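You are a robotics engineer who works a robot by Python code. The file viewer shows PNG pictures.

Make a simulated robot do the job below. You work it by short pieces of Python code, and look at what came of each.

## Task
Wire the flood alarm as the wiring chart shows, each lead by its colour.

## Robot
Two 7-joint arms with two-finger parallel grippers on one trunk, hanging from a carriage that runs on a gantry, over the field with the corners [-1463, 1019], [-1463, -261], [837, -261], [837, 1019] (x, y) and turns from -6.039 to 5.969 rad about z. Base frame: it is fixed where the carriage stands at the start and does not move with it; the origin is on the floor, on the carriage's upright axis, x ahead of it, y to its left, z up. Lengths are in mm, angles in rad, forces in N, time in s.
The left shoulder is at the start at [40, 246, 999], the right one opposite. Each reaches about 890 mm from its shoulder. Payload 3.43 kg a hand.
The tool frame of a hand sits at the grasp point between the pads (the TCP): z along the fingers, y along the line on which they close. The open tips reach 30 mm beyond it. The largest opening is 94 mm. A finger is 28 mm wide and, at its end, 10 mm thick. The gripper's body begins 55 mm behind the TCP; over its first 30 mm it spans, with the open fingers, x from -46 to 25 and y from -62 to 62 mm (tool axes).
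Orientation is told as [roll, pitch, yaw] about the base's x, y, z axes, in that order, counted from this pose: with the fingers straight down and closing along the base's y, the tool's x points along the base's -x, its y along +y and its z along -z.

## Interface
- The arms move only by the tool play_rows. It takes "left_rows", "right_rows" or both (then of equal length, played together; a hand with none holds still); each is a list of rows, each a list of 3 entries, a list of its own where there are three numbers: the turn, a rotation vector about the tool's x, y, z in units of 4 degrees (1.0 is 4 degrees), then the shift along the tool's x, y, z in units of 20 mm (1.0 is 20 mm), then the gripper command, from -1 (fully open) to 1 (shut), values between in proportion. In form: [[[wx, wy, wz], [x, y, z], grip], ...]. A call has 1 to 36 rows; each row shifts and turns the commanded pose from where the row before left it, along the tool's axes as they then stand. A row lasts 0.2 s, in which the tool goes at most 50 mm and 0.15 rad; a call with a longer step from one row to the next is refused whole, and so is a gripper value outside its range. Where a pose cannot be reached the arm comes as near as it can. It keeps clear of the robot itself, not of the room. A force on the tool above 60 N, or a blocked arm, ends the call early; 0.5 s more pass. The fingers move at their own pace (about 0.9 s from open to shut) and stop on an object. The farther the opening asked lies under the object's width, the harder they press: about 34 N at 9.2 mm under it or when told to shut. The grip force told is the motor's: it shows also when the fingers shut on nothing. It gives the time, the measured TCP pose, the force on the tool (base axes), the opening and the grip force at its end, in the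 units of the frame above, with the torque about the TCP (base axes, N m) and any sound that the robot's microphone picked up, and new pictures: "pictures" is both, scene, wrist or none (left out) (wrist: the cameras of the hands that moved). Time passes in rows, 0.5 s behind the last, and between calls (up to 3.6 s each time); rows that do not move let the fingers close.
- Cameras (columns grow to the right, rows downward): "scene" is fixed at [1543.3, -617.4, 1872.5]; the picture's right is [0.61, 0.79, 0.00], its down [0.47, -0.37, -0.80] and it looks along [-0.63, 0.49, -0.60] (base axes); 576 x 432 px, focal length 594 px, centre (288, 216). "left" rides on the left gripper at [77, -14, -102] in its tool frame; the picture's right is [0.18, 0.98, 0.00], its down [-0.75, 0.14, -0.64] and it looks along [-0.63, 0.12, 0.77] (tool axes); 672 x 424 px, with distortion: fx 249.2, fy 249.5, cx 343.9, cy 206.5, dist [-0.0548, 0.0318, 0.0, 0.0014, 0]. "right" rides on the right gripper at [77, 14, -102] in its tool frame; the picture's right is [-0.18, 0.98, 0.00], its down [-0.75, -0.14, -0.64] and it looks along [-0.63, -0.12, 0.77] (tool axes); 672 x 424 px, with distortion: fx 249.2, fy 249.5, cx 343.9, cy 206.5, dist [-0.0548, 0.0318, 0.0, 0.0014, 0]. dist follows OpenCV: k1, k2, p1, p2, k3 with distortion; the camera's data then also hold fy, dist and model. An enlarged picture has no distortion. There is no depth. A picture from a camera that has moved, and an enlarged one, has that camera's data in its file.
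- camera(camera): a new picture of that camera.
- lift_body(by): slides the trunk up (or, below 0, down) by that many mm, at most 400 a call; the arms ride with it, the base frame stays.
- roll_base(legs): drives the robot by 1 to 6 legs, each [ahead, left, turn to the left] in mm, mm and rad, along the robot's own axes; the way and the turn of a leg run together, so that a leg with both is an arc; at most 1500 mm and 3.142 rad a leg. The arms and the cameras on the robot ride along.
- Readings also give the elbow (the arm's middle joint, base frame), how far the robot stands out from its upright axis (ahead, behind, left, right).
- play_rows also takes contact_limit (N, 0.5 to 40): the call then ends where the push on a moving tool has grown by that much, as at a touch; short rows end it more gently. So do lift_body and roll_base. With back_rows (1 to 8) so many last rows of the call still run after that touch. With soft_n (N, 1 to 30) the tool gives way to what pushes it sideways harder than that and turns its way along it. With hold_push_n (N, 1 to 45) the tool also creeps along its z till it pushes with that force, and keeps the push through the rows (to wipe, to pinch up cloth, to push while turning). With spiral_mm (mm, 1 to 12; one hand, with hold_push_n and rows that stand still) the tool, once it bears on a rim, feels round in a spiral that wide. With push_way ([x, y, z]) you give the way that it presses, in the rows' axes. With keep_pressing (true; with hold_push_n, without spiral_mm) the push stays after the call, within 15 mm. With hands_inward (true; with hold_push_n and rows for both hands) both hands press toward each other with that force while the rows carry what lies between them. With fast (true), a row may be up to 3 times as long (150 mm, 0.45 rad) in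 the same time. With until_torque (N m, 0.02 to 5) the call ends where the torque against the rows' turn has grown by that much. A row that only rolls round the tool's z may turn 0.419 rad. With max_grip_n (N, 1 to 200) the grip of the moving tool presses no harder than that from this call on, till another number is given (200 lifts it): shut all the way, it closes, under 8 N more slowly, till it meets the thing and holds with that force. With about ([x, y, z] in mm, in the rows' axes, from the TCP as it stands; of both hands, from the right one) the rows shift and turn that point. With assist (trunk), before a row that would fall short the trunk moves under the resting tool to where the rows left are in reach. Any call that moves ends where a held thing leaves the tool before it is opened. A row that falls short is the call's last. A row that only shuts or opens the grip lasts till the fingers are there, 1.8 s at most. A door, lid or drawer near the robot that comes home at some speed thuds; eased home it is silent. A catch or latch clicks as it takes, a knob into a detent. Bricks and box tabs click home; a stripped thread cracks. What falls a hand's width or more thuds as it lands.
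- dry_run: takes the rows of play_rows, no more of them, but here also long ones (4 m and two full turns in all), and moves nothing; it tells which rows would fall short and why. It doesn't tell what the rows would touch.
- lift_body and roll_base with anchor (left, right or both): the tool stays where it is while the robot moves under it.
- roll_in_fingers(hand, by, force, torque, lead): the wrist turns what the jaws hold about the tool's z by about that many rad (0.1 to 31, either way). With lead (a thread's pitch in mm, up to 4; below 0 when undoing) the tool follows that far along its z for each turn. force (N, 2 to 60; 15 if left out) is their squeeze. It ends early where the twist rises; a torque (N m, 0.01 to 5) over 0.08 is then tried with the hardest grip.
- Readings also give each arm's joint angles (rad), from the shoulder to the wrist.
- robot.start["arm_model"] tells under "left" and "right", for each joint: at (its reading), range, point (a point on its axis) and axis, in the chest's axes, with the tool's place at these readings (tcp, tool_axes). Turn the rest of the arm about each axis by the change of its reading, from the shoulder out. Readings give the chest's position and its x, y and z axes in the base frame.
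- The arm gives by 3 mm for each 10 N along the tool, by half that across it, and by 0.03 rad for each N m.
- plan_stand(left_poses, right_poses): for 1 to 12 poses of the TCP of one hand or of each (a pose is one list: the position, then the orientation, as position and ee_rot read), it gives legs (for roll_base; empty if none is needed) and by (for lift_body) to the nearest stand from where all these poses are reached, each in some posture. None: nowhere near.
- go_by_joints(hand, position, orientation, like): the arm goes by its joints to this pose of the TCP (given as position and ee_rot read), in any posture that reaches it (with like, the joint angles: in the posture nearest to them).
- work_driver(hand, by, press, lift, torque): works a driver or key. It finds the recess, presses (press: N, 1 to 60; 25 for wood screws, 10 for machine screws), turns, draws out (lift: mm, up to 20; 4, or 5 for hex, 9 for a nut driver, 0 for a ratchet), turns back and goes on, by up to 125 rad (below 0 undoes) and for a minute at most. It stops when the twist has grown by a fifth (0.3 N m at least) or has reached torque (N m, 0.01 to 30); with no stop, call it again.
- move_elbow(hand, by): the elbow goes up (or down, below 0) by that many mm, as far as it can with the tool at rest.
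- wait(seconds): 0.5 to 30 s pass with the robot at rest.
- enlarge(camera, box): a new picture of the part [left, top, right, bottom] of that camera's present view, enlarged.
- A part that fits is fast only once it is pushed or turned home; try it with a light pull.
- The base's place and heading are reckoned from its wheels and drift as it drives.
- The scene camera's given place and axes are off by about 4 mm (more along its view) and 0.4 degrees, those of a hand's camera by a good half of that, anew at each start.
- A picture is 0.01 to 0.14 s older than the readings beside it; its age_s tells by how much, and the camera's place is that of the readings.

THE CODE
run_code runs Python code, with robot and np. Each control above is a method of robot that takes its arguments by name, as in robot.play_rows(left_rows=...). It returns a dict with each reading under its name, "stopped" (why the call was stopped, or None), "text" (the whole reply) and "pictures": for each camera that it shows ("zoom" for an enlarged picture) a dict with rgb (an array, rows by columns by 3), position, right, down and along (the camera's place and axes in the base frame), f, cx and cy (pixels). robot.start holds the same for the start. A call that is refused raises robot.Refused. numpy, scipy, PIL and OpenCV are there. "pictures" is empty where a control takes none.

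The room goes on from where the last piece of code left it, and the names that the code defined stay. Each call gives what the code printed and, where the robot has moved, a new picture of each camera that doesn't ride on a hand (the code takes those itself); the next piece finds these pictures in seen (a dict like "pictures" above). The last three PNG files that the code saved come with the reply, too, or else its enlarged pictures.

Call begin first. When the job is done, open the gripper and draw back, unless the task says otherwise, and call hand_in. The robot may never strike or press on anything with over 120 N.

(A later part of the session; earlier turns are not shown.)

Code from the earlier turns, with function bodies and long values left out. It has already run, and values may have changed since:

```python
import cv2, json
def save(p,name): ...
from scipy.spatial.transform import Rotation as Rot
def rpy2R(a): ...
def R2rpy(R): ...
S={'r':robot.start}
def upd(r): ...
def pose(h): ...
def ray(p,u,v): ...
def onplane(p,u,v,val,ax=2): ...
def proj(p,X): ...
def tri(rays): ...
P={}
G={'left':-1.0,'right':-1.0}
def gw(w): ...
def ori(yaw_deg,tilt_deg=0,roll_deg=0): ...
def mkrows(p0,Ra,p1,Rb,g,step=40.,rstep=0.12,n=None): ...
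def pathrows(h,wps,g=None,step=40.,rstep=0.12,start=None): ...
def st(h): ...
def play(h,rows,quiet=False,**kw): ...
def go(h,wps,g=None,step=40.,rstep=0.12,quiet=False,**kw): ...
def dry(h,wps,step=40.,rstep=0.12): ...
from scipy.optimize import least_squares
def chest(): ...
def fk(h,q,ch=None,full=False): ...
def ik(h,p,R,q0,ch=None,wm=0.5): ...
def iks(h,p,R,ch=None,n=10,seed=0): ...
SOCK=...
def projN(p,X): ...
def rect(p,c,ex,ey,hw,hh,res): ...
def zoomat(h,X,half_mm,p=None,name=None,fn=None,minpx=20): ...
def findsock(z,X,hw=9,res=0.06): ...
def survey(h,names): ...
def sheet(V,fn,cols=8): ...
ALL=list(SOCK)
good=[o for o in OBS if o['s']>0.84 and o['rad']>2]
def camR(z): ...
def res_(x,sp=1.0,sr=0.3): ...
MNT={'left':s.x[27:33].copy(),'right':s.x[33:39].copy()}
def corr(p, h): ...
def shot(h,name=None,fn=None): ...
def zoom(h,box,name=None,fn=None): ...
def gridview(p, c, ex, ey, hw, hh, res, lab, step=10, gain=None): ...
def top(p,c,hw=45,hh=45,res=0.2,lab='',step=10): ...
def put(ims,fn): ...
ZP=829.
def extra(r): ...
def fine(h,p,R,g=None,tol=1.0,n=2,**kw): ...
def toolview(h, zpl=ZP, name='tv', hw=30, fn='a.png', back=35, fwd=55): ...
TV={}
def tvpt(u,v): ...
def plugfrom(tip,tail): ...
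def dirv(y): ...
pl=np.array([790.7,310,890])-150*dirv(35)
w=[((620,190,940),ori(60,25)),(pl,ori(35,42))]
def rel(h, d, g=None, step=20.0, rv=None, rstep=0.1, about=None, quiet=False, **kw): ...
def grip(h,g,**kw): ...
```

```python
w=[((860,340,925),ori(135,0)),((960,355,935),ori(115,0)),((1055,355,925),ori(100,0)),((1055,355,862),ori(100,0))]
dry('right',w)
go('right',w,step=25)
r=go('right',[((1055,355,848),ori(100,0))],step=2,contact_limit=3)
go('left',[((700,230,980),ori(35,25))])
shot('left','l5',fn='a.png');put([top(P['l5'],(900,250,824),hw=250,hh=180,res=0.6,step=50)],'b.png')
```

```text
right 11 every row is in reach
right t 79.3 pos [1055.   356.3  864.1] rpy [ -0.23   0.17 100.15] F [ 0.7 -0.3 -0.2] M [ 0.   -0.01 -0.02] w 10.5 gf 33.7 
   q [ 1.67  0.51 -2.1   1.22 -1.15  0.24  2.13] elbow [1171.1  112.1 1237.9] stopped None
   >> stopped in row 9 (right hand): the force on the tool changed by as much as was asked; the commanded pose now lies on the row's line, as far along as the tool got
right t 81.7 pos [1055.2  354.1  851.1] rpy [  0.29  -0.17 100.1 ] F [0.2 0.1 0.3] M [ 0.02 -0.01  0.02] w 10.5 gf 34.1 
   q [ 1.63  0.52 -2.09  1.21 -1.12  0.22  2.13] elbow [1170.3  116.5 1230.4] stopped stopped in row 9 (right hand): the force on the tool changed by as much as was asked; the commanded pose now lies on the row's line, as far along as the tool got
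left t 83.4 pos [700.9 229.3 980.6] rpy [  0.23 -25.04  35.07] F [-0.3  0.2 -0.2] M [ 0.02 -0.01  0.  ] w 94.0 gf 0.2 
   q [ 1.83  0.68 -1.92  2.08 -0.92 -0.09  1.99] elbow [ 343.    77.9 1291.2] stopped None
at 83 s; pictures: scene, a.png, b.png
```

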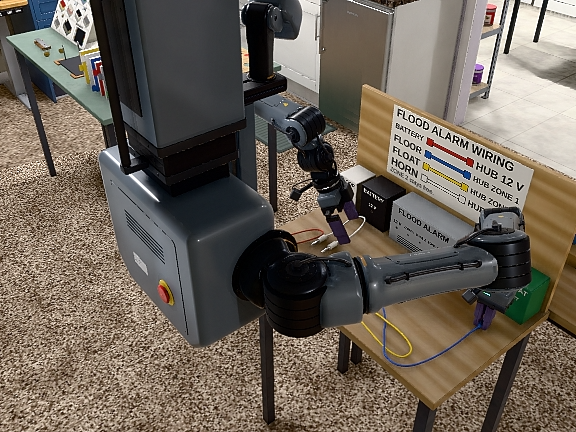

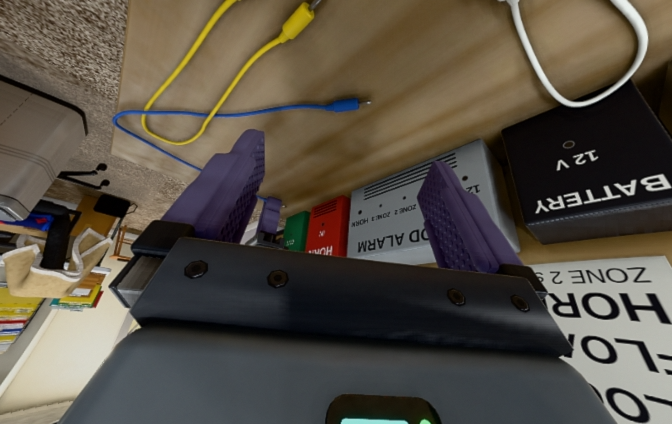

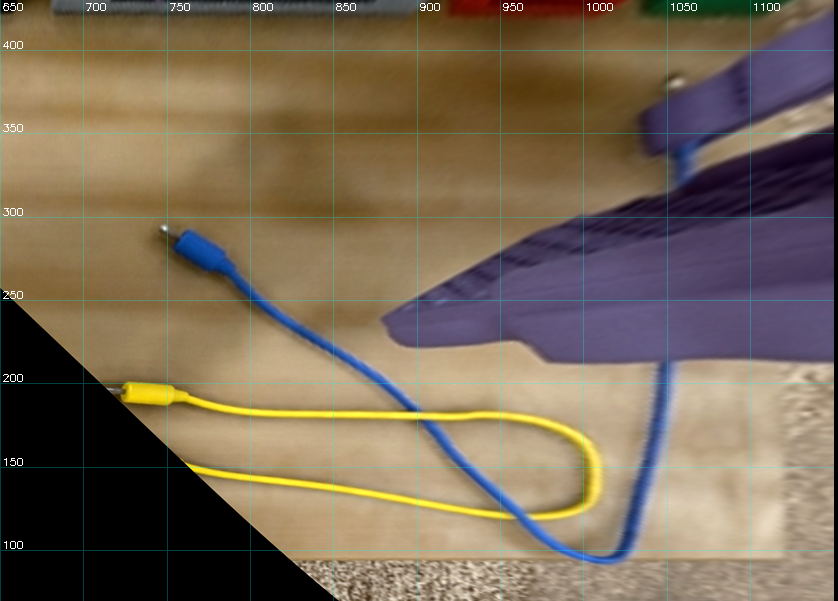

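```python
grip('right',gw(30))
rel('right',(0,0,70),step=20)
toolview('right',fn='c.png')
zoom('left',[100,70,280,183],fn='b.png')
go('left',[((600,260,980),ori(35,25))])
gy=np.array([710.3,195.2,0])-30*dirv(177)+[0,0,885]
w=[((950,280,960),ori(120,0)),(gy+[0,0,70],ori(177,0)),(gy,ori(177,0))]
dry('right',w)
go('right',w)
toolview('right')
```

```text
right t 84.2 pos [1055.4  354.1  851.1] rpy [ 0.29 -0.17 99.98] F [ 0.8 -0.2  0.1] M [ 0.   -0.01  0.  ] w 29.6 gf 0.0 
   q [ 1.63  0.52 -2.09  1.21 -1.11  0.22  2.13] elbow [1170.2  115.9 1231.8] stopped None
right t 85.5 pos [1054.2  354.9  920.9] rpy [  0.29  -0.23 100.1 ] F [ 0.9  0.2 -1. ] M [ 0.01 -0.01 -0.02] w 29.6 gf 0.1 
   q [ 1.74  0.55 -2.04  1.28 -1.24  0.25  2.13] elbow [1183.4  109.2 1268.4] stopped None
left t 86.6 pos [601.4 263.2 980.2] rpy [  0.11 -25.1   35.07] F [ 0.7 -1.2  0.3] M [-0.02  0.02  0.02] w 94.0 gf 0.1 
   q [ 1.84  0.92 -1.94  2.   -0.92  0.03  1.69] elbow [ 283.1   27.1 1279.9] stopped None
right 15 every row is in reach
right t 90.0 pos [740.  197.5 883. ] rpy [  0.17  -0.06 177.1 ] F [-0.3 -0.8  0.5] M [ 0.03 -0.02  0.  ] w 29.6 gf 0.1 
   q [ 1.75 -0.01 -2.02  1.59 -1.11  0.17  1.66] elbow [ 995.   146.3 1267.5] stopped None
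at 90 s; pictures: scene, c.png, b.png, a.png
```

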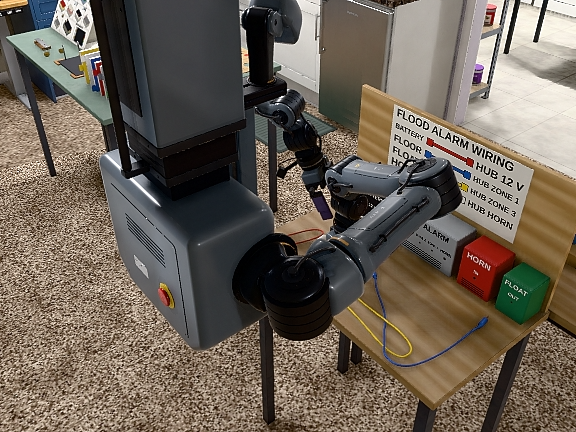

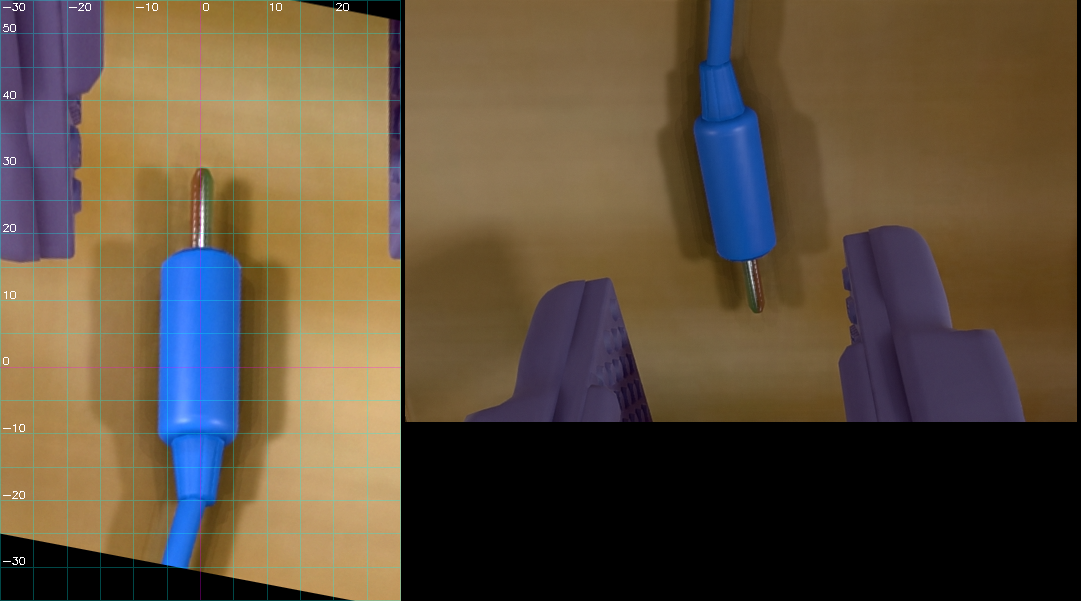

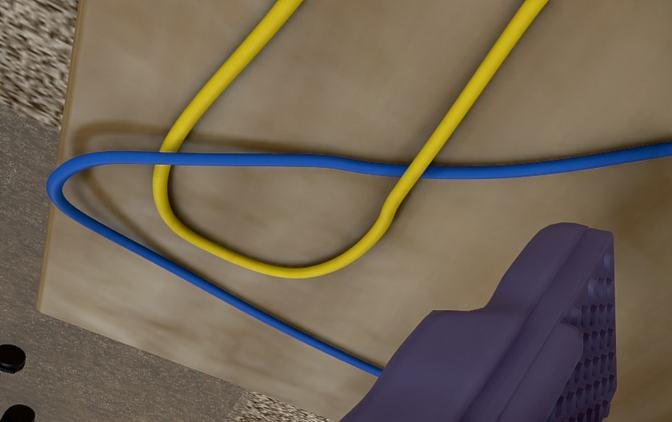

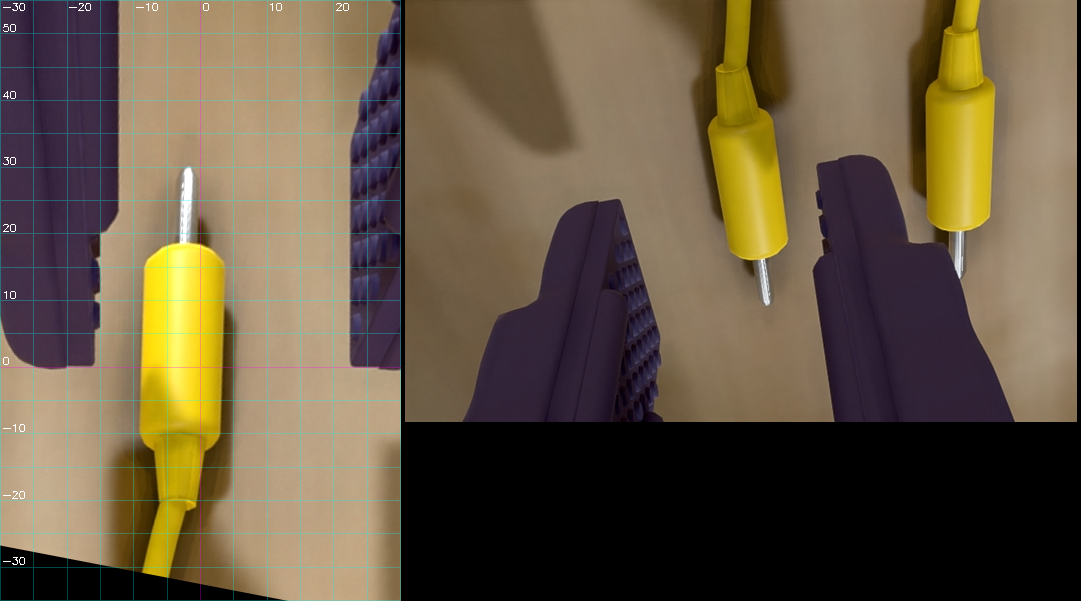

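```python
NOM={}
for h,sg in (('left',-1),('right',1)):
    Rs=[];seen_v=set()
    for o in good:
        if o['h']==h and o['v'] not in seen_v: seen_v.add(o['v']);Rs.append(o['tp'][1].T@camR(o['z']))
    Rm=Rot.from_matrix(np.array(Rs)).mean().as_matrix();print(Rm.T*100)
    NOM[h]=(np.array([77,14*sg,-102.])+MNT[h][:3],Rot.from_rotvec(np.radians(MNT[h][3:])).as_matrix()@Rm)
def toolcam(p,h):
    # the same picture, with the camera placed from the TCP reading and the fixed mount
    q=dict(p);tp,tR=pose(h);q['position']=tp+tR@NOM[h][0];C=tR@NOM[h][1];q['right'],q['down'],q['along']=C.T;return q
def toolview(h,zpl=ZP,name='tv',hw=30,fn='a.png',back=35,fwd=55):
    p,R=pose(h);f=-R[:,0];f[2]=0;f/=np.linalg.norm(f);rt=np.array([f[1],-f[0],0]);o=np.array([p[0],p[1],zpl])
    z=toolcam(zoomat(h,o+f*8,42),h);P[name]=z
    res=0.15;c=o+f*(fwd-back)/2;hh=(fwd+back)/2
    im=rect(z,c,rt,-f,hw,hh,res);g=min(3,210/max(30,np.percentile(im,97)));im=np.ascontiguousarray(np.clip(im*g,0,255).astype(np.uint8));ov=im.copy()
    for t in range(-hw,hw+1,5):
        u=int(round((t+hw)/res));cv2.line(ov,(u,0),(u,im.shape[0]),(255,0,255) if t==0 else (0,255,255),1)
    for t in range(-back,fwd+1,5):
        v=int(round((fwd-t)/res));cv2.line(ov,(0,v),(im.shape[1],v),(255,0,255) if t==0 else (0,255,255),1)
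    im=cv2.addWeighted(im,0.72,ov,0.28,0)
    for t in range(-hw,hw+1,10):cv2.putText(im,str(t),(int((t+hw)/res)+2,10),0,0.35,(255,255,255),1)
    for t in range(-30,fwd+1,10):cv2.putText(im,str(t),(2,int((fwd-t)/res)-2),0,0.35,(255,255,255),1)
    TV.update(o=o,f=f,rt=rt,hw=hw,fwd=fwd,res=res)
    put([im,np.asarray(z['rgb'])],fn)
toolview('right',fn='a.png')
def align(h,tip,tail,ahead):
    a,d,yaw=plugfrom(tip,tail);p,R=pose(h);t=a-d*ahead
    go(h,[((t[0],t[1],p[2]),ori(yaw,0))],step=10)
def descend_grab(h,lift=40):
    z=pose(h)[0][2];rel(h,(0,0,859-z),step=15,quiet=True)
    r=rel(h,(0,0,-13),step=1.5,contact_limit=3)
    rel(h,(0,0,0.8),quiet=True);grip(h,1.0)
    if lift: rel(h,(0,0,lift),step=14)
```

```text
[[ 18.35  98.3    0.08]
 [-75.35  14.12 -64.21]
 [-63.13  11.72  76.66]]
[[-18.35  98.3   -0.06]
 [-75.38 -14.11 -64.18]
 [-63.1  -11.73  76.69]]
at 90 s; pictures: a.png
```

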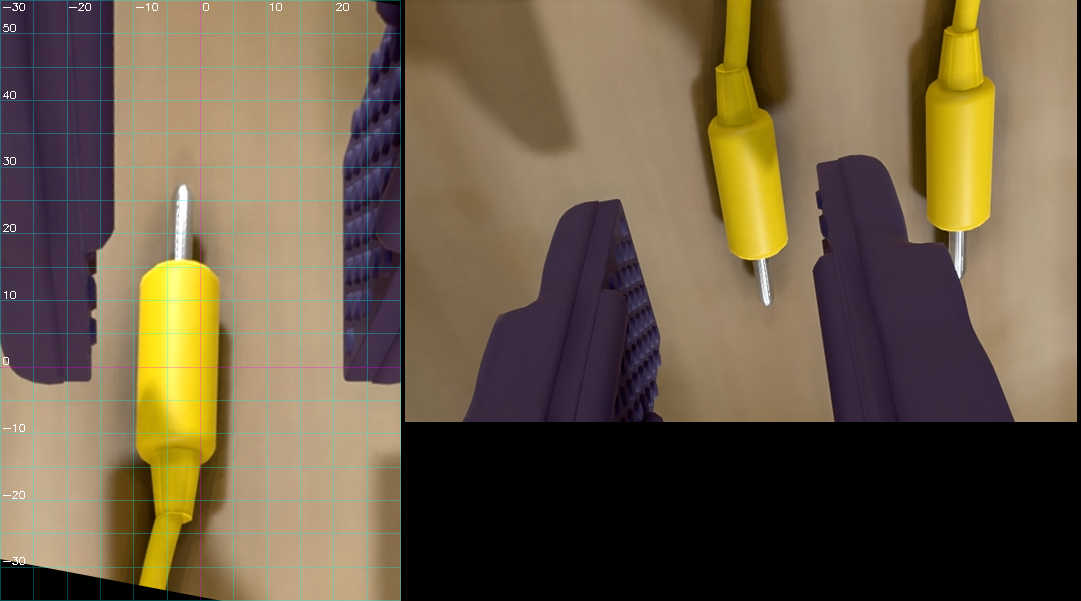

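```python
align('right',(183,185),(173,518),31)
descend_grab('right',lift=60)
toolview('right',zpl=pose('right')[0][2]-22,fn='a.png')
```

```text
tip [712.66 196.33 829.  ] yaw 175.4 len 50.0
right t 90.6 pos [744.2 192.5 885.4] rpy [ -0.29   0.06 175.1 ] F [0.8 1.  1. ] M [0.   0.01 0.02] w 29.6 gf 0.0 
   q [ 1.75  0.   -2.01  1.62 -1.12  0.15  1.7 ] elbow [1002.   142.6 1270.1] stopped None
   >> stopped in row 8 (right hand): the force on the tool changed by as much as was asked; the commanded pose now lies on the row's line, as far along as the tool got
right t 93.4 pos [743.9 188.3 849.8] rpy [ -0.23   0.06 175.1 ] F [ 0.3 -0.7  0.5] M [ 0.02 -0.02 -0.01] w 29.6 gf 0.2 
   q [ 1.68 -0.01 -2.05  1.59 -1.09  0.1   1.69] elbow [ 996.8  145.5 1245.9] stopped stopped in row 8 (right hand): the force on the tool changed by as much as was asked; the commanded pose now lies on the row's line, as far along as the tool got
right t 94.8 pos [743.9 189.2 850.6] rpy [ -0.23   0.06 175.1 ] F [ 0.5 -1.3  0.3] M [0.02 0.01 0.01] w 10.4 gf 33.8 
   q [ 1.68 -0.01 -2.05  1.59 -1.09  0.1   1.69] elbow [ 997.5  142.5 1245.5] stopped None
right t 96.2 pos [743.9 189.5 911.2] rpy [ -0.23   0.06 175.1 ] F [ 0.6  0.4 -0.7] M [ 0.01  0.   -0.03] w 10.4 gf 33.5 
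   q [ 1.77  0.02 -1.96  1.65 -1.18  0.17  1.71] elbow [1007.4  141.  1277.2] stopped None
at 96 s; pictures: scene, a.png
```

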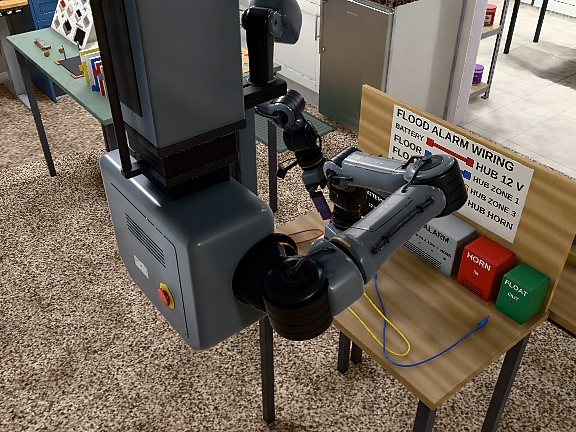

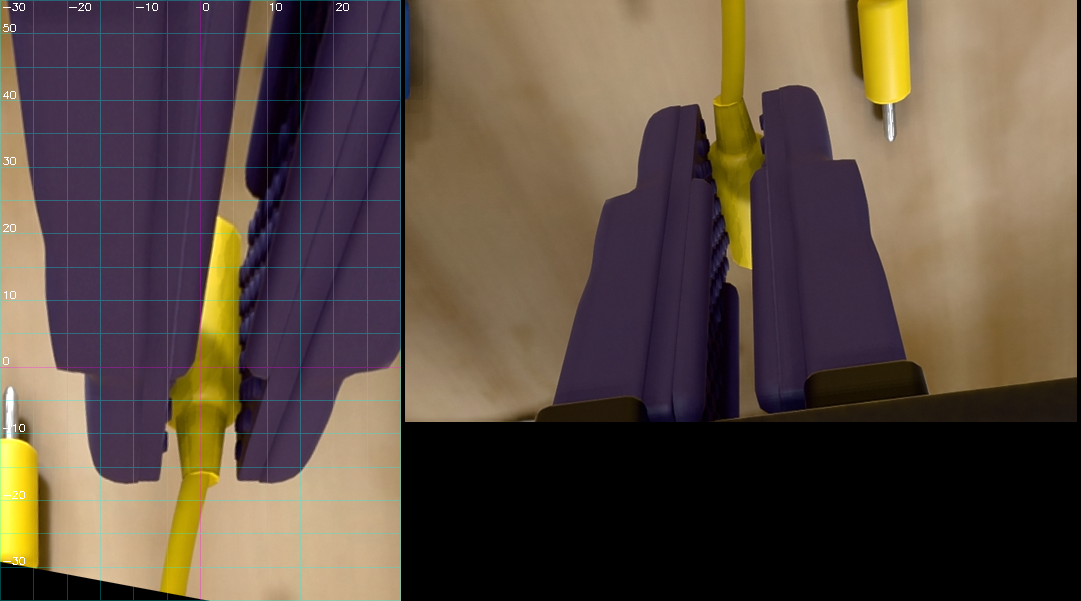

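```python
s3=SOCK['Z3']
w=[((770,250,950),ori(150,0)),((820,330,945),ori(110,0)),((s3[0],355,915),ori(90,0)),((s3[0],372,894),ori(90,0))]
dry('right',w)
go('right',w,step=25)
pl=s3-175*dirv(28)+[0,0,16]
w=[(pl+[-20,-20,50],ori(28,42)),(pl,ori(28,42))]
dry('left',w);go('left',w,g=gw(62))
shot('left',fn='a.png');shot('right',fn='b.png');zoomat('left',s3+[0,-20,0],30,name='sv',fn='c.png')
```

```text
right 14 every row is in reach
right t 99.5 pos [831.9 373.2 893.8] rpy [ 0.11  0.23 89.9 ] F [-0.1 -0.1 -0.8] M [ 0.02 -0.03  0.01] w 10.4 gf 33.9 
   q [ 1.63 -0.01 -2.01  0.87 -1.27  0.33  2.49] elbow [ 994.3  145.4 1227.2] stopped None
left 5 every row is in reach
left t 101.1 pos [678.7 336.2 886.9] rpy [  0.   -42.28  28.02] F [-0.2  0.   0.2] M [ 0.02 -0.01 -0.02] w 62.2 gf 0.1 
   q [ 1.49  0.75 -1.9   1.67 -0.47  0.04  1.38] elbow [ 328.3   73.  1194.6] stopped None
at 101 s; pictures: scene, a.png, b.png, c.png
```

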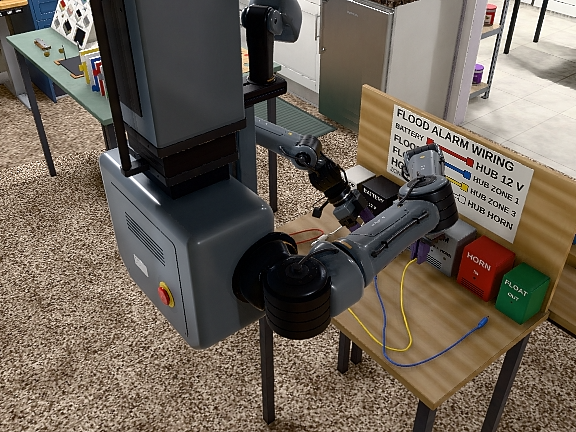

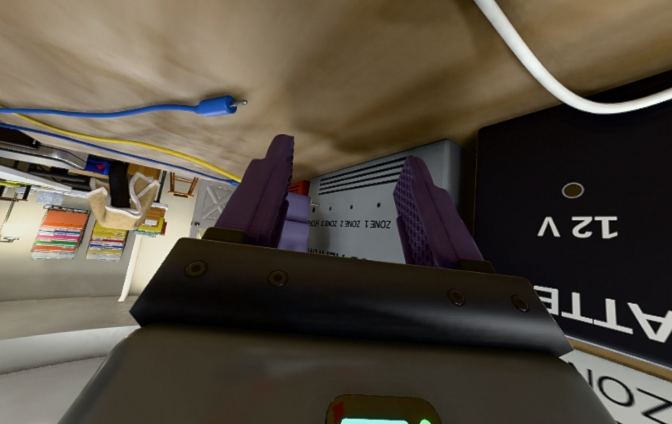

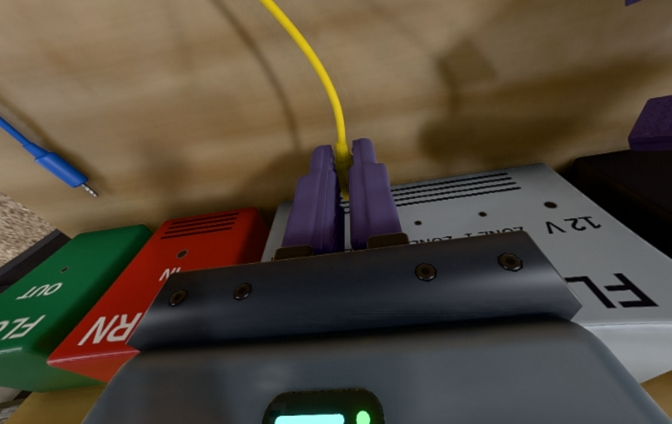

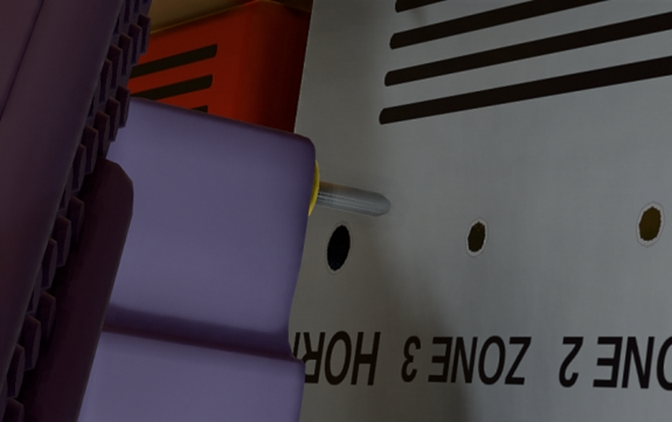

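```python
RAD={'FLOOR':2.25,'BAT':3.25,'12V':3.25,'Z1':2.25,'Z2':2.25,'Z3':2.25,'HH':3.7,'HORN':3.7,'FLOAT':2.25}
USED=set()
def locate(h,names=None,verbose=True,hw=8):
    tp,tR=pose(h);p=toolcam(shot(h),h);ob=[]
    for nm in names or ALL:
        if nm in USED: continue
        uv=proj(p,SOCK[nm]);d=SOCK[nm]-p['position']
        if not(35<uv[0]<640 and 22<uv[1]<300) or d@p['along']<60 or d[1]/np.linalg.norm(d)<0.25: continue
        z=toolcam(zoomat(h,SOCK[nm],12,p),h)
        Y,rad,s,vis=findsock(z,SOCK[nm],hw=hw+3)
        if s>0.8 and abs(rad-RAD[nm])<0.25: ob.append((nm,z,projN(z,Y)))
    def f(x):
        R2=Rot.from_rotvec(np.radians(x[3:])).as_matrix()@tR;p2=tp+x[:3];out=[]
        for nm,z,uv in ob:
            q=(R2@NOM[h][1]).T@(SOCK[nm]-(p2+R2@NOM[h][0]))
            out+=list((np.array([z['cx'],z['cy']])+z['f']*q[:2]/q[2]-uv)/z['f']*q[2]/0.08)
        return np.r_[out,x[:3]/1.0,x[3:]/0.2]
    s=least_squares(f,np.zeros(6))
    R2=Rot.from_rotvec(np.radians(s.x[3:])).as_matrix()@tR;p2=tp+s.x[:3]
    if verbose:print('locate',h,[o[0] for o in ob],'corr',s.x,'rms',round(0.08*float(np.sqrt(np.mean(s.fun[:2*len(ob)]**2))),3) if ob else None,'-> pos',p2,'rpy',np.degrees(R2rpy(R2)))
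    return p2,R2
def camat(p,h,pR):
    q=dict(p);tp,tR=pR;q['position']=tp+tR@NOM[h][0];q['right'],q['down'],q['along']=(tR@NOM[h][1]).T;return q
SV={}
def sideview(h,sock,fn='a.png',y0=-45,y1=8,res=0.06,loc=True):
    o='left' if h=='right' else 'right'
    ph=locate(h) if loc else pose(h);po=locate(o)
    s=SOCK[sock];z=camat(zoomat(o,s+[0,(y0+y1)/2,0],(y1-y0)/2.6),o,po)
    f=-ph[1][:,0].copy();f[2]=0;f/=np.linalg.norm(f)
    m=ph[0]+ph[1][:,2]*22;c=m+f*((s[1]+(y0+y1)/2-m[1])/f[1]);c[2]=s[2]
    hw=(y1-y0)/2;hh=14
    im=rect(z,c,f,(0,0,-1),hw,hh,res);g=min(3.5,220/max(30,np.percentile(im,98)));im=np.ascontiguousarray(np.clip(im*g,0,255).astype(np.uint8));ov=im.copy()
    for t in range(int(np.ceil(y0/5)*5),y1+1,5):
        u=int(round((t-y0)/res));cv2.line(ov,(u,0),(u,im.shape[0]),(255,0,255) if t==0 else (0,255,255),1);cv2.putText(im,str(t),(u+2,10),0,0.35,(255,255,255),1);cv2.putText(ov,str(t),(u+2,10),0,0.35,(255,255,255),1)
    for t in range(-10,11,5):
        v=int(round((hh-t)/res));cv2.line(ov,(0,v),(im.shape[1],v),(255,0,255) if t==0 else (0,255,255),1)
    im=cv2.addWeighted(im,0.7,ov,0.3,0)
    SV.update(c=c,f=f,hw=hw,hh=hh,res=res,ph=ph,z=z,sock=sock,h=h)
    put([im],fn)
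    print('mid-plane x at the face minus socket x:',round(float((m+f*((s[1]-m[1])/f[1]))[0]-s[0]),2))
def svpt(u,v): return SV['c']+SV['f']*(u*SV['res']-SV['hw'])+np.array([0,0,SV['hh']-v*SV['res']])
sideview('right','Z3')
```

```text
locate right ['12V', 'Z1', 'Z2', 'HORN', 'FLOAT'] corr [-0.04 -1.15 -1.05 -0.05 -0.21 -0.04] rms 0.021 -> pos [832.06 372.05 892.95] rpy [-0.1   0.28 89.85]
locate left ['BAT', 'Z1', 'Z2', 'Z3', 'HH'] corr [ 2.43 -1.99  0.68  0.02  0.06 -0.02] rms 0.024 -> pos [681.13 334.21 887.58] rpy [  0.06 -42.24  27.96]
mid-plane x at the face minus socket x: -1.9
at 101 s; pictures: a.png
```

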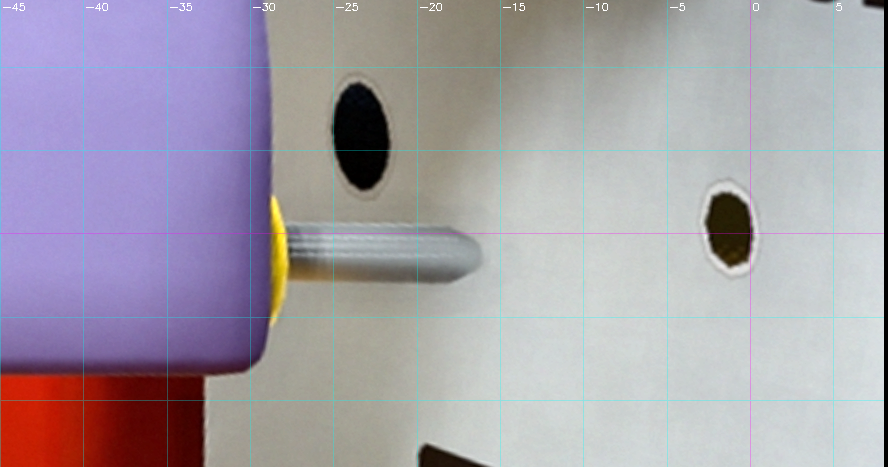

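```python
rel('right',(1.9,13,1.3),rv=(0.6,0,0),about=(-33,0,22),step=5)
sideview('right','Z3',y0=-30)
```

```text
right t 102.0 pos [834.5 387.5 894. ] rpy [ 0.06 -0.4  89.95] F [ 0.4  0.3 -1. ] M [-0.02  0.03 -0.02] w 10.4 gf 34.0 
   q [ 1.62 -0.05 -2.04  0.77 -1.25  0.36  2.44] elbow [ 981.2  143.4 1226.7] stopped None
locate right ['12V', 'Z1', 'Z2', 'HORN', 'FLOAT'] corr [ 0.6  -1.62 -1.22 -0.05 -0.07 -0.05] rms 0.009 -> pos [835.1  385.88 892.78] rpy [-0.01 -0.35 89.91]
locate left ['BAT', 'Z1', 'Z2', 'Z3'] corr [ 2.38 -1.38  0.95  0.04 -0.05 -0.13] rms 0.013 -> pos [681.28 334.62 888.15] rpy [ -0.1  -42.23  27.99]
mid-plane x at the face minus socket x: 1.03
at 102 s; pictures: scene, a.png
```

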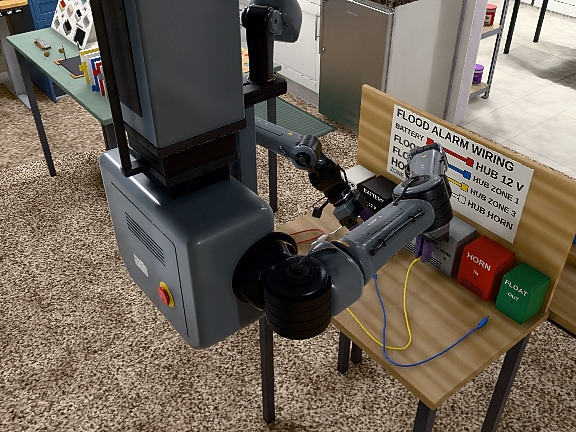

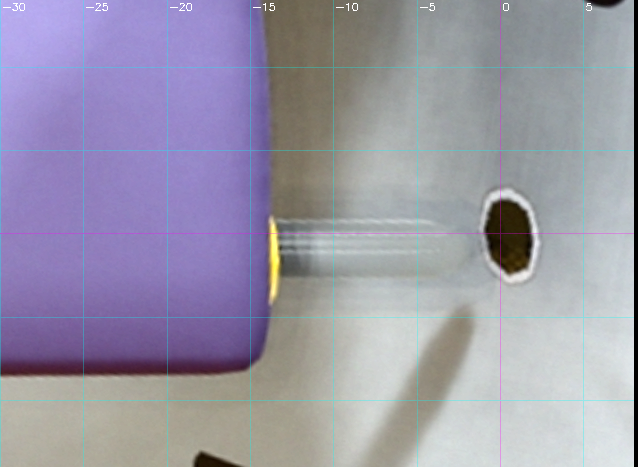

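```python
rel('right',(-1.0,0,0.9),step=5)
sideview('right','Z3',y0=-30)
```

```text
right t 102.6 pos [834.7 386.1 893.8] rpy [-0.06 -0.52 89.95] F [-0.1  0.1 -0.3] M [ 0.   -0.02  0.02] w 10.4 gf 33.6 
   q [ 1.62 -0.04 -2.04  0.78 -1.26  0.35  2.44] elbow [ 984.9  143.5 1227. ] stopped None
locate right ['12V', 'Z1', 'Z2', 'HORN', 'FLOAT'] corr [-0.23 -1.11 -0.15 -0.02  0.04 -0.07] rms 0.017 -> pos [834.47 384.99 893.65] rpy [-0.01 -0.5  89.89]
locate left ['BAT', 'Z1', 'Z2', 'Z3'] corr [ 2.26 -1.41  0.96  0.04 -0.05 -0.13] rms 0.011 -> pos [681.26 334.59 888.16] rpy [ -0.1  -42.23  27.99]
mid-plane x at the face minus socket x: 0.42
at 103 s; pictures: scene, a.png
```

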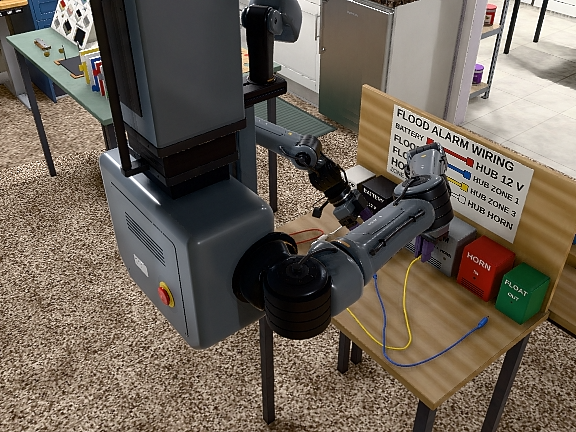

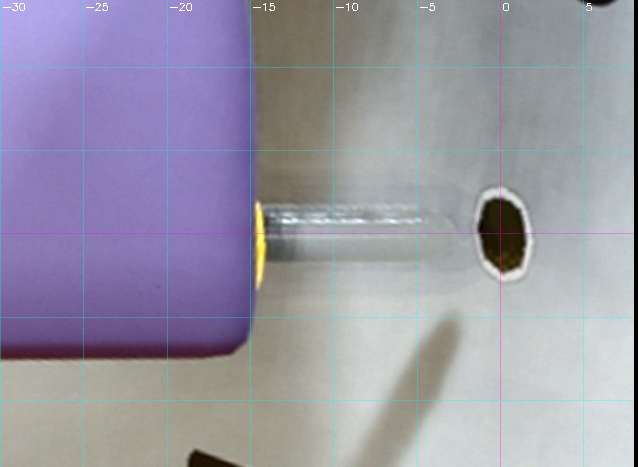

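```python
r=rel('right',(-0.3,10,0),step=0.8,contact_limit=6)
sideview('right','Z3',y0=-30)
```

```text
right t 105.4 pos [834.1 393.7 894.8] rpy [ 0.11 -0.06 90.13] F [-2.2 -4.1 -0.9] M [-0.12  0.04  0.1 ] w 10.4 gf 33.8 
   q [ 1.61 -0.09 -2.08  0.68 -1.26  0.41  2.4 ] elbow [ 971.8  143.  1222.4] stopped None
locate right ['12V', 'Z1', 'Z2', 'HORN', 'FLOAT'] corr [ 0.31 -0.72 -0.83 -0.03  0.02 -0.09] rms 0.016 -> pos [834.41 392.98 893.97] rpy [ 0.14 -0.03 90.04]
locate left ['BAT', 'Z1', 'Z2'] corr [ 2.29 -2.35  0.39 -0.   -0.04 -0.23] rms 0.018 -> pos [680.79 334.15 887.89] rpy [ -0.15 -42.21  27.92]
mid-plane x at the face minus socket x: 0.21
at 105 s; pictures: scene, a.png
```

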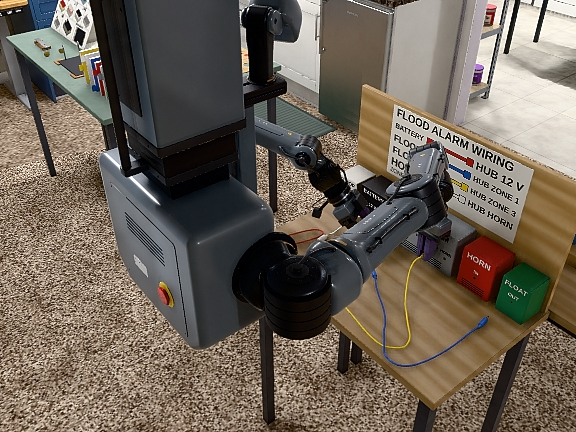

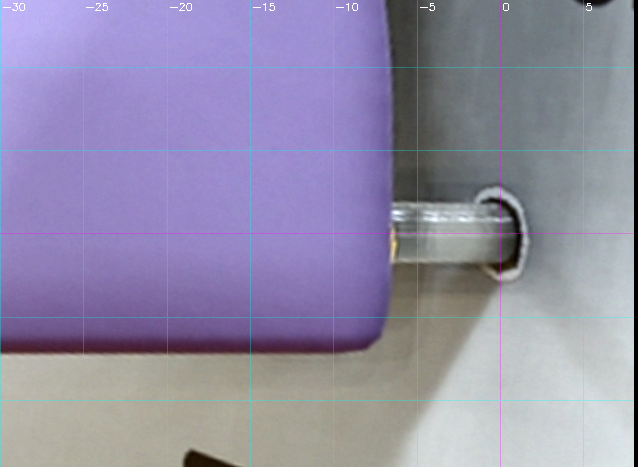

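```python
for i in range(5):
    r=rel('right',(0,3,0),step=0.8,contact_limit=12)
    if r['stopped'] or r['right_contact_force'][1]<-18: break
sideview('right','Z3',y0=-30)
```

```text
right t 106.4 pos [834.6 397.6 894.9] rpy [ 0.17 -0.23 90.07] F [-1.8 -7.4  4.1] M [-0.01 -0.01  0.04] w 10.4 gf 34.2 
   q [ 1.6  -0.12 -2.09  0.63 -1.26  0.43  2.38] elbow [ 963.1  137.8 1220.8] stopped None
right t 107.4 pos [834.5 398.1 895.1] rpy [ 0.06  0.   90.01] F [-0.3 -8.6  2.7] M [-0.12 -0.04  0.02] w 10.4 gf 34.6 
   q [ 1.6  -0.13 -2.11  0.61 -1.26  0.45  2.37] elbow [ 961.2  137.3 1220.3] stopped None
right t 108.7 pos [834.2 402.4 894.5] rpy [ 0.17  0.   90.24] F [-1.9 -9.3  3.7] M [-0.11  0.06  0.09] w 10.4 gf 33.8 
   q [ 1.59 -0.14 -2.13  0.57 -1.26  0.48  2.36] elbow [ 954.5  137.1 1215.1] stopped None
   >> heard: snap
right t 109.9 pos [834.8 404.1 894.7] rpy [ 0.06  0.06 90.01] F [ -0.7 -11.5   4.6] M [-0.14 -0.01  0.03] w 10.4 gf 33.8 
   q [ 1.59 -0.17 -2.18  0.54 -1.24  0.53  2.36] elbow [ 949.   136.4 1212.6] stopped None
right t 110.8 pos [834.8 404.3 894.8] rpy [ 0.11  0.46 90.07] F [ -0.8 -19.5   7. ] M [-0.21  0.02  0.  ] w 10.4 gf 34.5 
   q [ 1.59 -0.18 -2.21  0.51 -1.24  0.56  2.35] elbow [ 941.9  138.  1213.9] stopped None
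locate right ['12V', 'Z1', 'Z2', 'HH', 'HORN'] corr [-0.56 -1.63 -0.78 -0.04 -0.08 -0.17] rms 0.021 -> pos [834.24 402.67 894.02] rpy [ 0.03  0.49 89.9 ]
locate left ['BAT', 'Z1', 'Z2'] corr [ 2.11 -1.74  0.15 -0.01 -0.04 -0.1 ] rms 0.024 -> pos [681.21 332.66 887.05] rpy [ -0.21 -42.2   28.06]
mid-plane x at the face minus socket x: 0.14
at 111 s; pictures: scene, a.png
```

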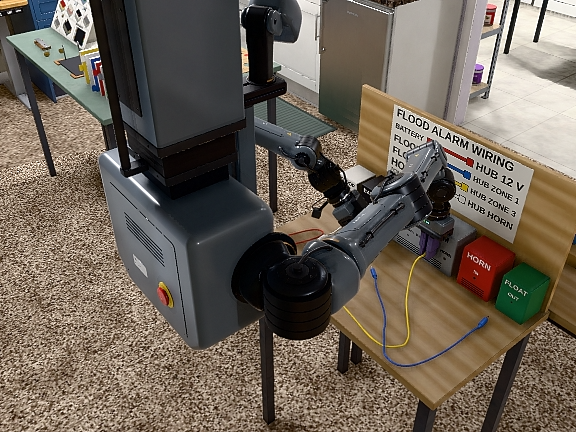

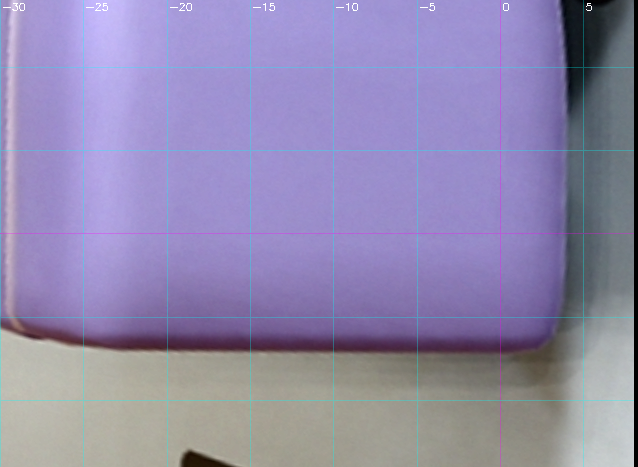

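```python
def release(h,w=26,pull=True):
    for i in range(8):
        F=np.array(S['r'][h+'_contact_force'])
        if F[1]>(1.5 if pull else -1.5): break
        d=-np.clip((-F[1]+2.5)*0.15,0.6,2.5)
        rel(h,(0,d,0),step=1.5,quiet=True);r=S['r'];print('   y',r[h+'_position'][1],'F',r[h+'_contact_force'])
    F=np.array(S['r'][h+'_contact_force'])
    if F[1]>1.5: rel(h,(0,F[1]*0.18,0),quiet=True)
    st(h);grip(h,gw(w))
release('right')
rel('right',(0,-3,45),step=12)
USED.add('Z3')
zoomat('left',SOCK['Z3']+[0,-20,0],30,fn='a.png');zoomat('right',SOCK['Z3']+[0,-20,0],30,fn='b.png')
```

```text
y 404.2 F [-0.2, -14.5, 6.0]
   y 404.1 F [-1.3, -8.6, 3.5]
   y 404.0 F [1.2, -2.1, 1.2]
   y 403.9 F [0.4, -1.1, -0.6]
   y 403.8 F [-1.3, 2.8, -1.9]
right t 113.7 pos [834.7 403.8 894.3] rpy [ 0.06 -0.8  89.95] F [-1.9  3.2 -1.4] M [-0.01  0.03  0.04] w 10.4 gf 34.2 
   q [ 1.6  -0.13 -2.13  0.6  -1.24  0.47  2.38] elbow [ 956.6  138.5 1217.6] stopped None
right t 114.5 pos [834.7 401.6 894.1] rpy [-0.29 -0.4  90.01] F [ 0.3 -0.4  0.1] M [-0.01  0.    0.  ] w 25.7 gf 0.1 
   q [ 1.6  -0.14 -2.14  0.59 -1.25  0.48  2.38] elbow [ 954.2  136.6 1216.6] stopped None
right t 115.8 pos [834.1 399.1 940.4] rpy [-0.29 -0.4  90.01] F [ 0.2 -0.8  0.5] M [-0.01 -0.01  0.04] w 25.7 gf 0.0 
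   q [ 1.68 -0.1  -2.07  0.67 -1.32  0.46  2.38] elbow [ 968.8  139.6 1247.2] stopped None
at 116 s; pictures: scene, a.png, b.png
```

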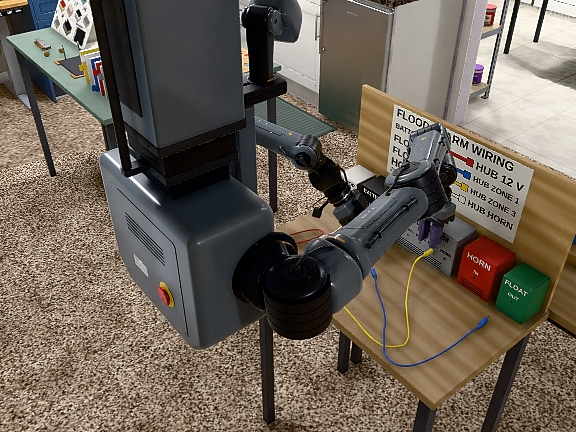

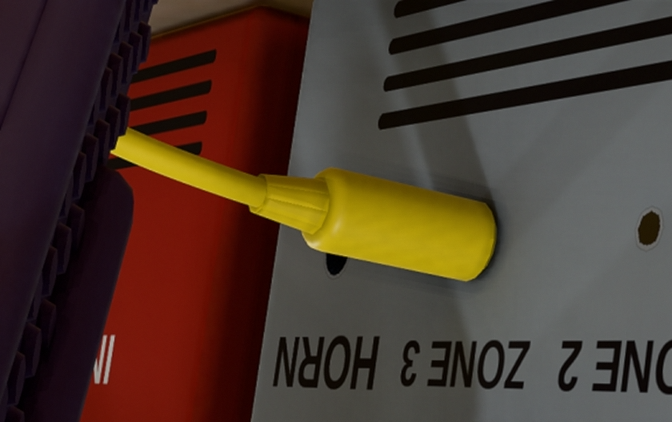

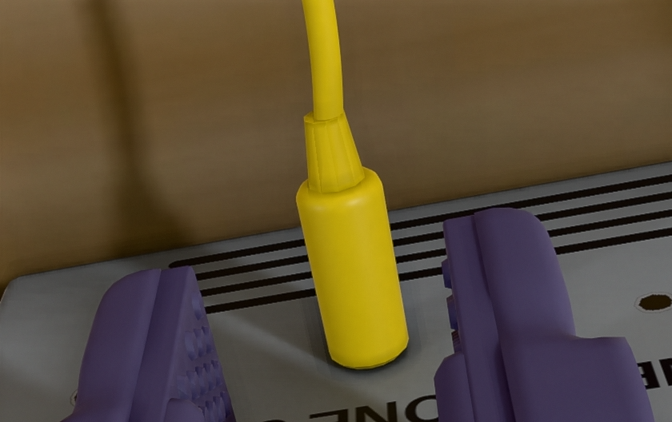

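```python
go('right',[((900,330,1000),ori(110,0)),((1060,300,990),ori(130,20))])
go('left',[((640,320,960),ori(28,25))])
c,C=chest()
def simpath(h,wps,ch=None,q=None):
    q=np.array(S['r'][h+'_joint angles']) if q is None else q
    p,R=fk(h,q,ch)
    for p1,R1 in wps:
        p1=np.array(p1,float);rv=Rot.from_matrix(R.T@R1).as_rotvec();n=int(max(1,np.linalg.norm(rv)/0.5,np.linalg.norm(p1-p)/100))+1;mm=9;ee=0
        for i in range(1,n+1):
            q,e,m=ik(h,p+(p1-p)*i/n,R@Rot.from_rotvec(rv*i/n).as_matrix(),q,ch,wm=2);mm=min(mm,m);ee=max(ee,e)
        p,R=p1,R1;print(h,p1,'q',q,'err',round(ee,1),'margin',round(mm,2))
for cc in ([835,-150,1190],):
    ch=(np.array(cc,float),C)
    simpath('left',[((620,270,950),ori(0,0)),((620,270,850),ori(-85,0)),((700,300,930),ori(-10,0)),((900,330,930),ori(60,0)),((970,390,894),ori(90,0)),((970,406,894),ori(90,0))],ch)
    simpath('right',[((1125,339,888),ori(152,42)),((900,300,950),ori(150,0)),((680,300,950),ori(200,0)),((640,280,850),ori(250,0)),((800,330,930),ori(160,0)),((876,406,894),ori(90,0)),((750,406,894),ori(90,0))],ch)
```

```text
right t 117.8 pos [1061.3  299.1  989.7] rpy [  0.17 -20.28 130.12] F [0.3 1.1 0.4] M [-0.01  0.01  0.  ] w 25.7 gf 0.0 
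   q [ 1.99  0.98 -2.08  1.86 -1.01  0.12  1.76] elbow [1294.2    3.  1292.9] stopped None
left t 118.8 pos [637.8 324.9 957.8] rpy [  0.11 -25.1   28.07] F [0.2 0.2 0.2] M [-0.03  0.   -0.01] w 62.2 gf 0.0 
   q [ 1.75  0.72 -1.89  1.71 -0.92  0.14  1.52] elbow [ 335.1   77.9 1258.6] stopped None
left [620. 270. 950.] q [ 2.1   0.72 -2.15  2.1  -1.19  0.23  1.31] err 0.0 margin 0.28
left [620. 270. 850.] q [ 1.79  0.72 -2.1   2.01 -1.16 -0.01 -0.24] err 0.0 margin 0.29
left [700. 300. 930.] q [ 2.    0.46 -2.12  1.93 -1.12  0.25  1.24] err 0.0 margin 0.32
left [900. 330. 930.] q [ 1.89 -0.09 -1.99  1.4  -1.18  0.38  2.55] err 0.0 margin 0.29
left [970. 390. 894.] q [ 1.7  -0.4  -2.05  0.75 -1.26  0.46  2.77] err 8.3 margin 0.0
left [970. 406. 894.] q [ 1.72 -0.4  -2.14  0.75 -1.18  0.54  2.8 ] err 15.7 margin 0.0
right [1125.  339.  888.] q [ 1.    1.3  -1.21  1.9  -0.8   0.19  1.04] err 0.0 margin 0.48
right [900. 300. 950.] q [ 2.03  0.28 -2.07  1.85 -1.11  0.33  2.06] err 0.0 margin 0.36
right [680. 300. 950.] q [ 1.96 -0.34 -2.02  1.23 -1.12  0.54  1.27] err 0.0 margin 0.06
right [640. 280. 850.] q [ 1.43 -0.4  -1.63  0.92 -1.47 -0.1   0.1 ] err 9.0 margin 0.0
right [800. 330. 930.] q [ 1.93 -0.01 -2.05  1.51 -1.11  0.39  1.87] err 0.0 margin 0.05
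right [876. 406. 894.] q [ 1.76  0.11 -2.01  1.26 -1.23  0.3   2.74] err 0.0 margin 0.24
right [750. 406. 894.] q [ 1.7  -0.29 -2.03  0.81 -1.28  0.43  2.71] err 0.0 margin 0.11
at 119 s; pictures: scene
```

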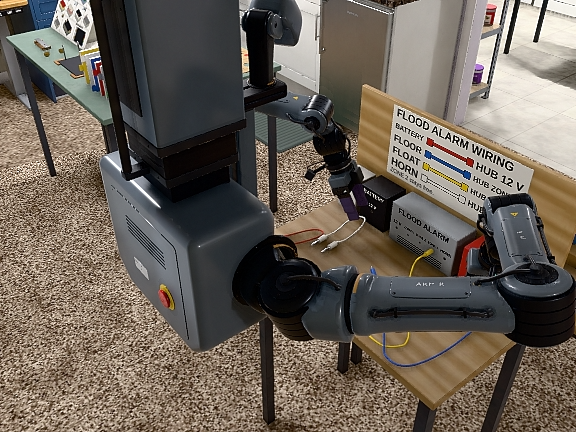

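```python
def chat(x,y,z,hd): return (np.array([x,y,z],float),Rot.from_euler('z',hd,degrees=True).as_matrix())
ch=chat(825,-170,1200,70)
simpath('left',[((620,270,950),ori(0,0)),((620,270,850),ori(-85,0)),((700,300,930),ori(-10,0)),((900,330,930),ori(60,0)),((970,375,894),ori(90,0)),((970,406,894),ori(90,0))],ch)
simpath('right',[((1125,339,888),ori(152,42))],ch)
```

```text
left [620. 270. 950.] q [ 2.16  1.25 -2.18  2.31 -1.41  0.1   1.37] err 0.0 margin 0.05
left [620. 270. 850.] q [ 1.67  1.24 -1.99  2.2  -1.29 -0.16 -0.21] err 0.0 margin 0.09
left [700. 300. 930.] q [ 2.03  0.94 -2.16  2.16 -1.25  0.11  1.33] err 0.0 margin 0.18
left [900. 330. 930.] q [ 1.9   0.35 -2.04  1.69 -1.18  0.26  2.72] err 0.0 margin 0.28
left [970. 375. 894.] q [ 1.67  0.14 -1.9   1.21 -1.31  0.21  3.  ] err 0.0 margin 0.0
left [970. 406. 894.] q [ 1.68  0.09 -1.96  1.05 -1.29  0.28  2.91] err 0.0 margin 0.04
right [1125.  339.  888.] q [ 1.35  0.69 -1.55  1.44 -0.86  0.32  0.92] err 0.0 margin 0.51
at 119 s; pictures: none, as the robot has not moved
```

```python
ch=chat(830,-165,1200,81)
simpath('left',[((620,270,950),ori(0,0)),((620,270,850),ori(-85,0)),((700,300,930),ori(-10,0)),((900,330,930),ori(60,0)),((970,360,894),ori(90,0)),((970,406,894),ori(90,0))],ch)
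def drive_to(x,y,hd):
    r=S['r'];x0,y0,h0=r['robot x, y, heading'];dx,dy=x-x0,y-y0
    a=dx*np.cos(h0)+dy*np.sin(h0);l=-dx*np.sin(h0)+dy*np.cos(h0);t=np.radians(hd)-h0
    legs=[]
    if np.hypot(a,l)>3: legs.append([float(a),float(l),0])
    if abs(t)>0.01: legs.append([0,0,float(t)])
    r=upd(robot.roll_base(legs=legs));extra(r);print('base',r['robot x, y, heading'],np.degrees(r['robot x, y, heading'][2]),r['chest position'],r['stopped'])
go('left',[((600,280,990),ori(28,10))],quiet=True);go('right',[((1000,280,1000),ori(120,20))],quiet=True)
drive_to(830,-165,81);st('left');st('right')
```

```text
left [620. 270. 950.] q [ 2.1   0.93 -2.18  2.18 -1.26  0.16  1.34] err 0.0 margin 0.21
left [620. 270. 850.] q [ 1.74  0.94 -2.08  2.07 -1.2  -0.08 -0.23] err 0.0 margin 0.23
left [700. 300. 930.] q [ 2.    0.66 -2.14  2.01 -1.16  0.18  1.27] err 0.0 margin 0.28
left [900. 330. 930.] q [ 1.87  0.1  -2.02  1.51 -1.17  0.33  2.61] err 0.0 margin 0.29
left [970. 360. 894.] q [ 1.68 -0.14 -1.94  1.03 -1.3   0.28  2.92] err 0.0 margin 0.09
left [970. 406. 894.] q [ 1.66 -0.27 -2.07  0.69 -1.29  0.45  2.74] err 0.1 margin 0.13
base [834.4, -167.1, 1.416] 81.13082379052456 [832.6, -166.4, 1218.1] None
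left t 122.4 pos [731.5 366.4 991.5] rpy [-0.29 -9.8  19.02] F [ 0.   0.1 -0.4] M [-0.02  0.02 -0.01] w 62.2 gf 0.1 
   q [ 1.91  0.69 -1.94  1.79 -1.2   0.22  1.6 ] elbow [ 448.3  203.8 1302.1] stopped None
right t 122.4 pos [1127.   309.8  999.9] rpy [  0.23 -20.17 111.27] F [ 0.5 -0.1  0.4] M [ 0.03  0.01 -0.02] w 25.7 gf 0.1 
   q [ 2.    0.87 -2.03  1.98 -1.05  0.01  2.15] elbow [1357.3   19.6 1304.4] stopped None
at 122 s; pictures: scene
```

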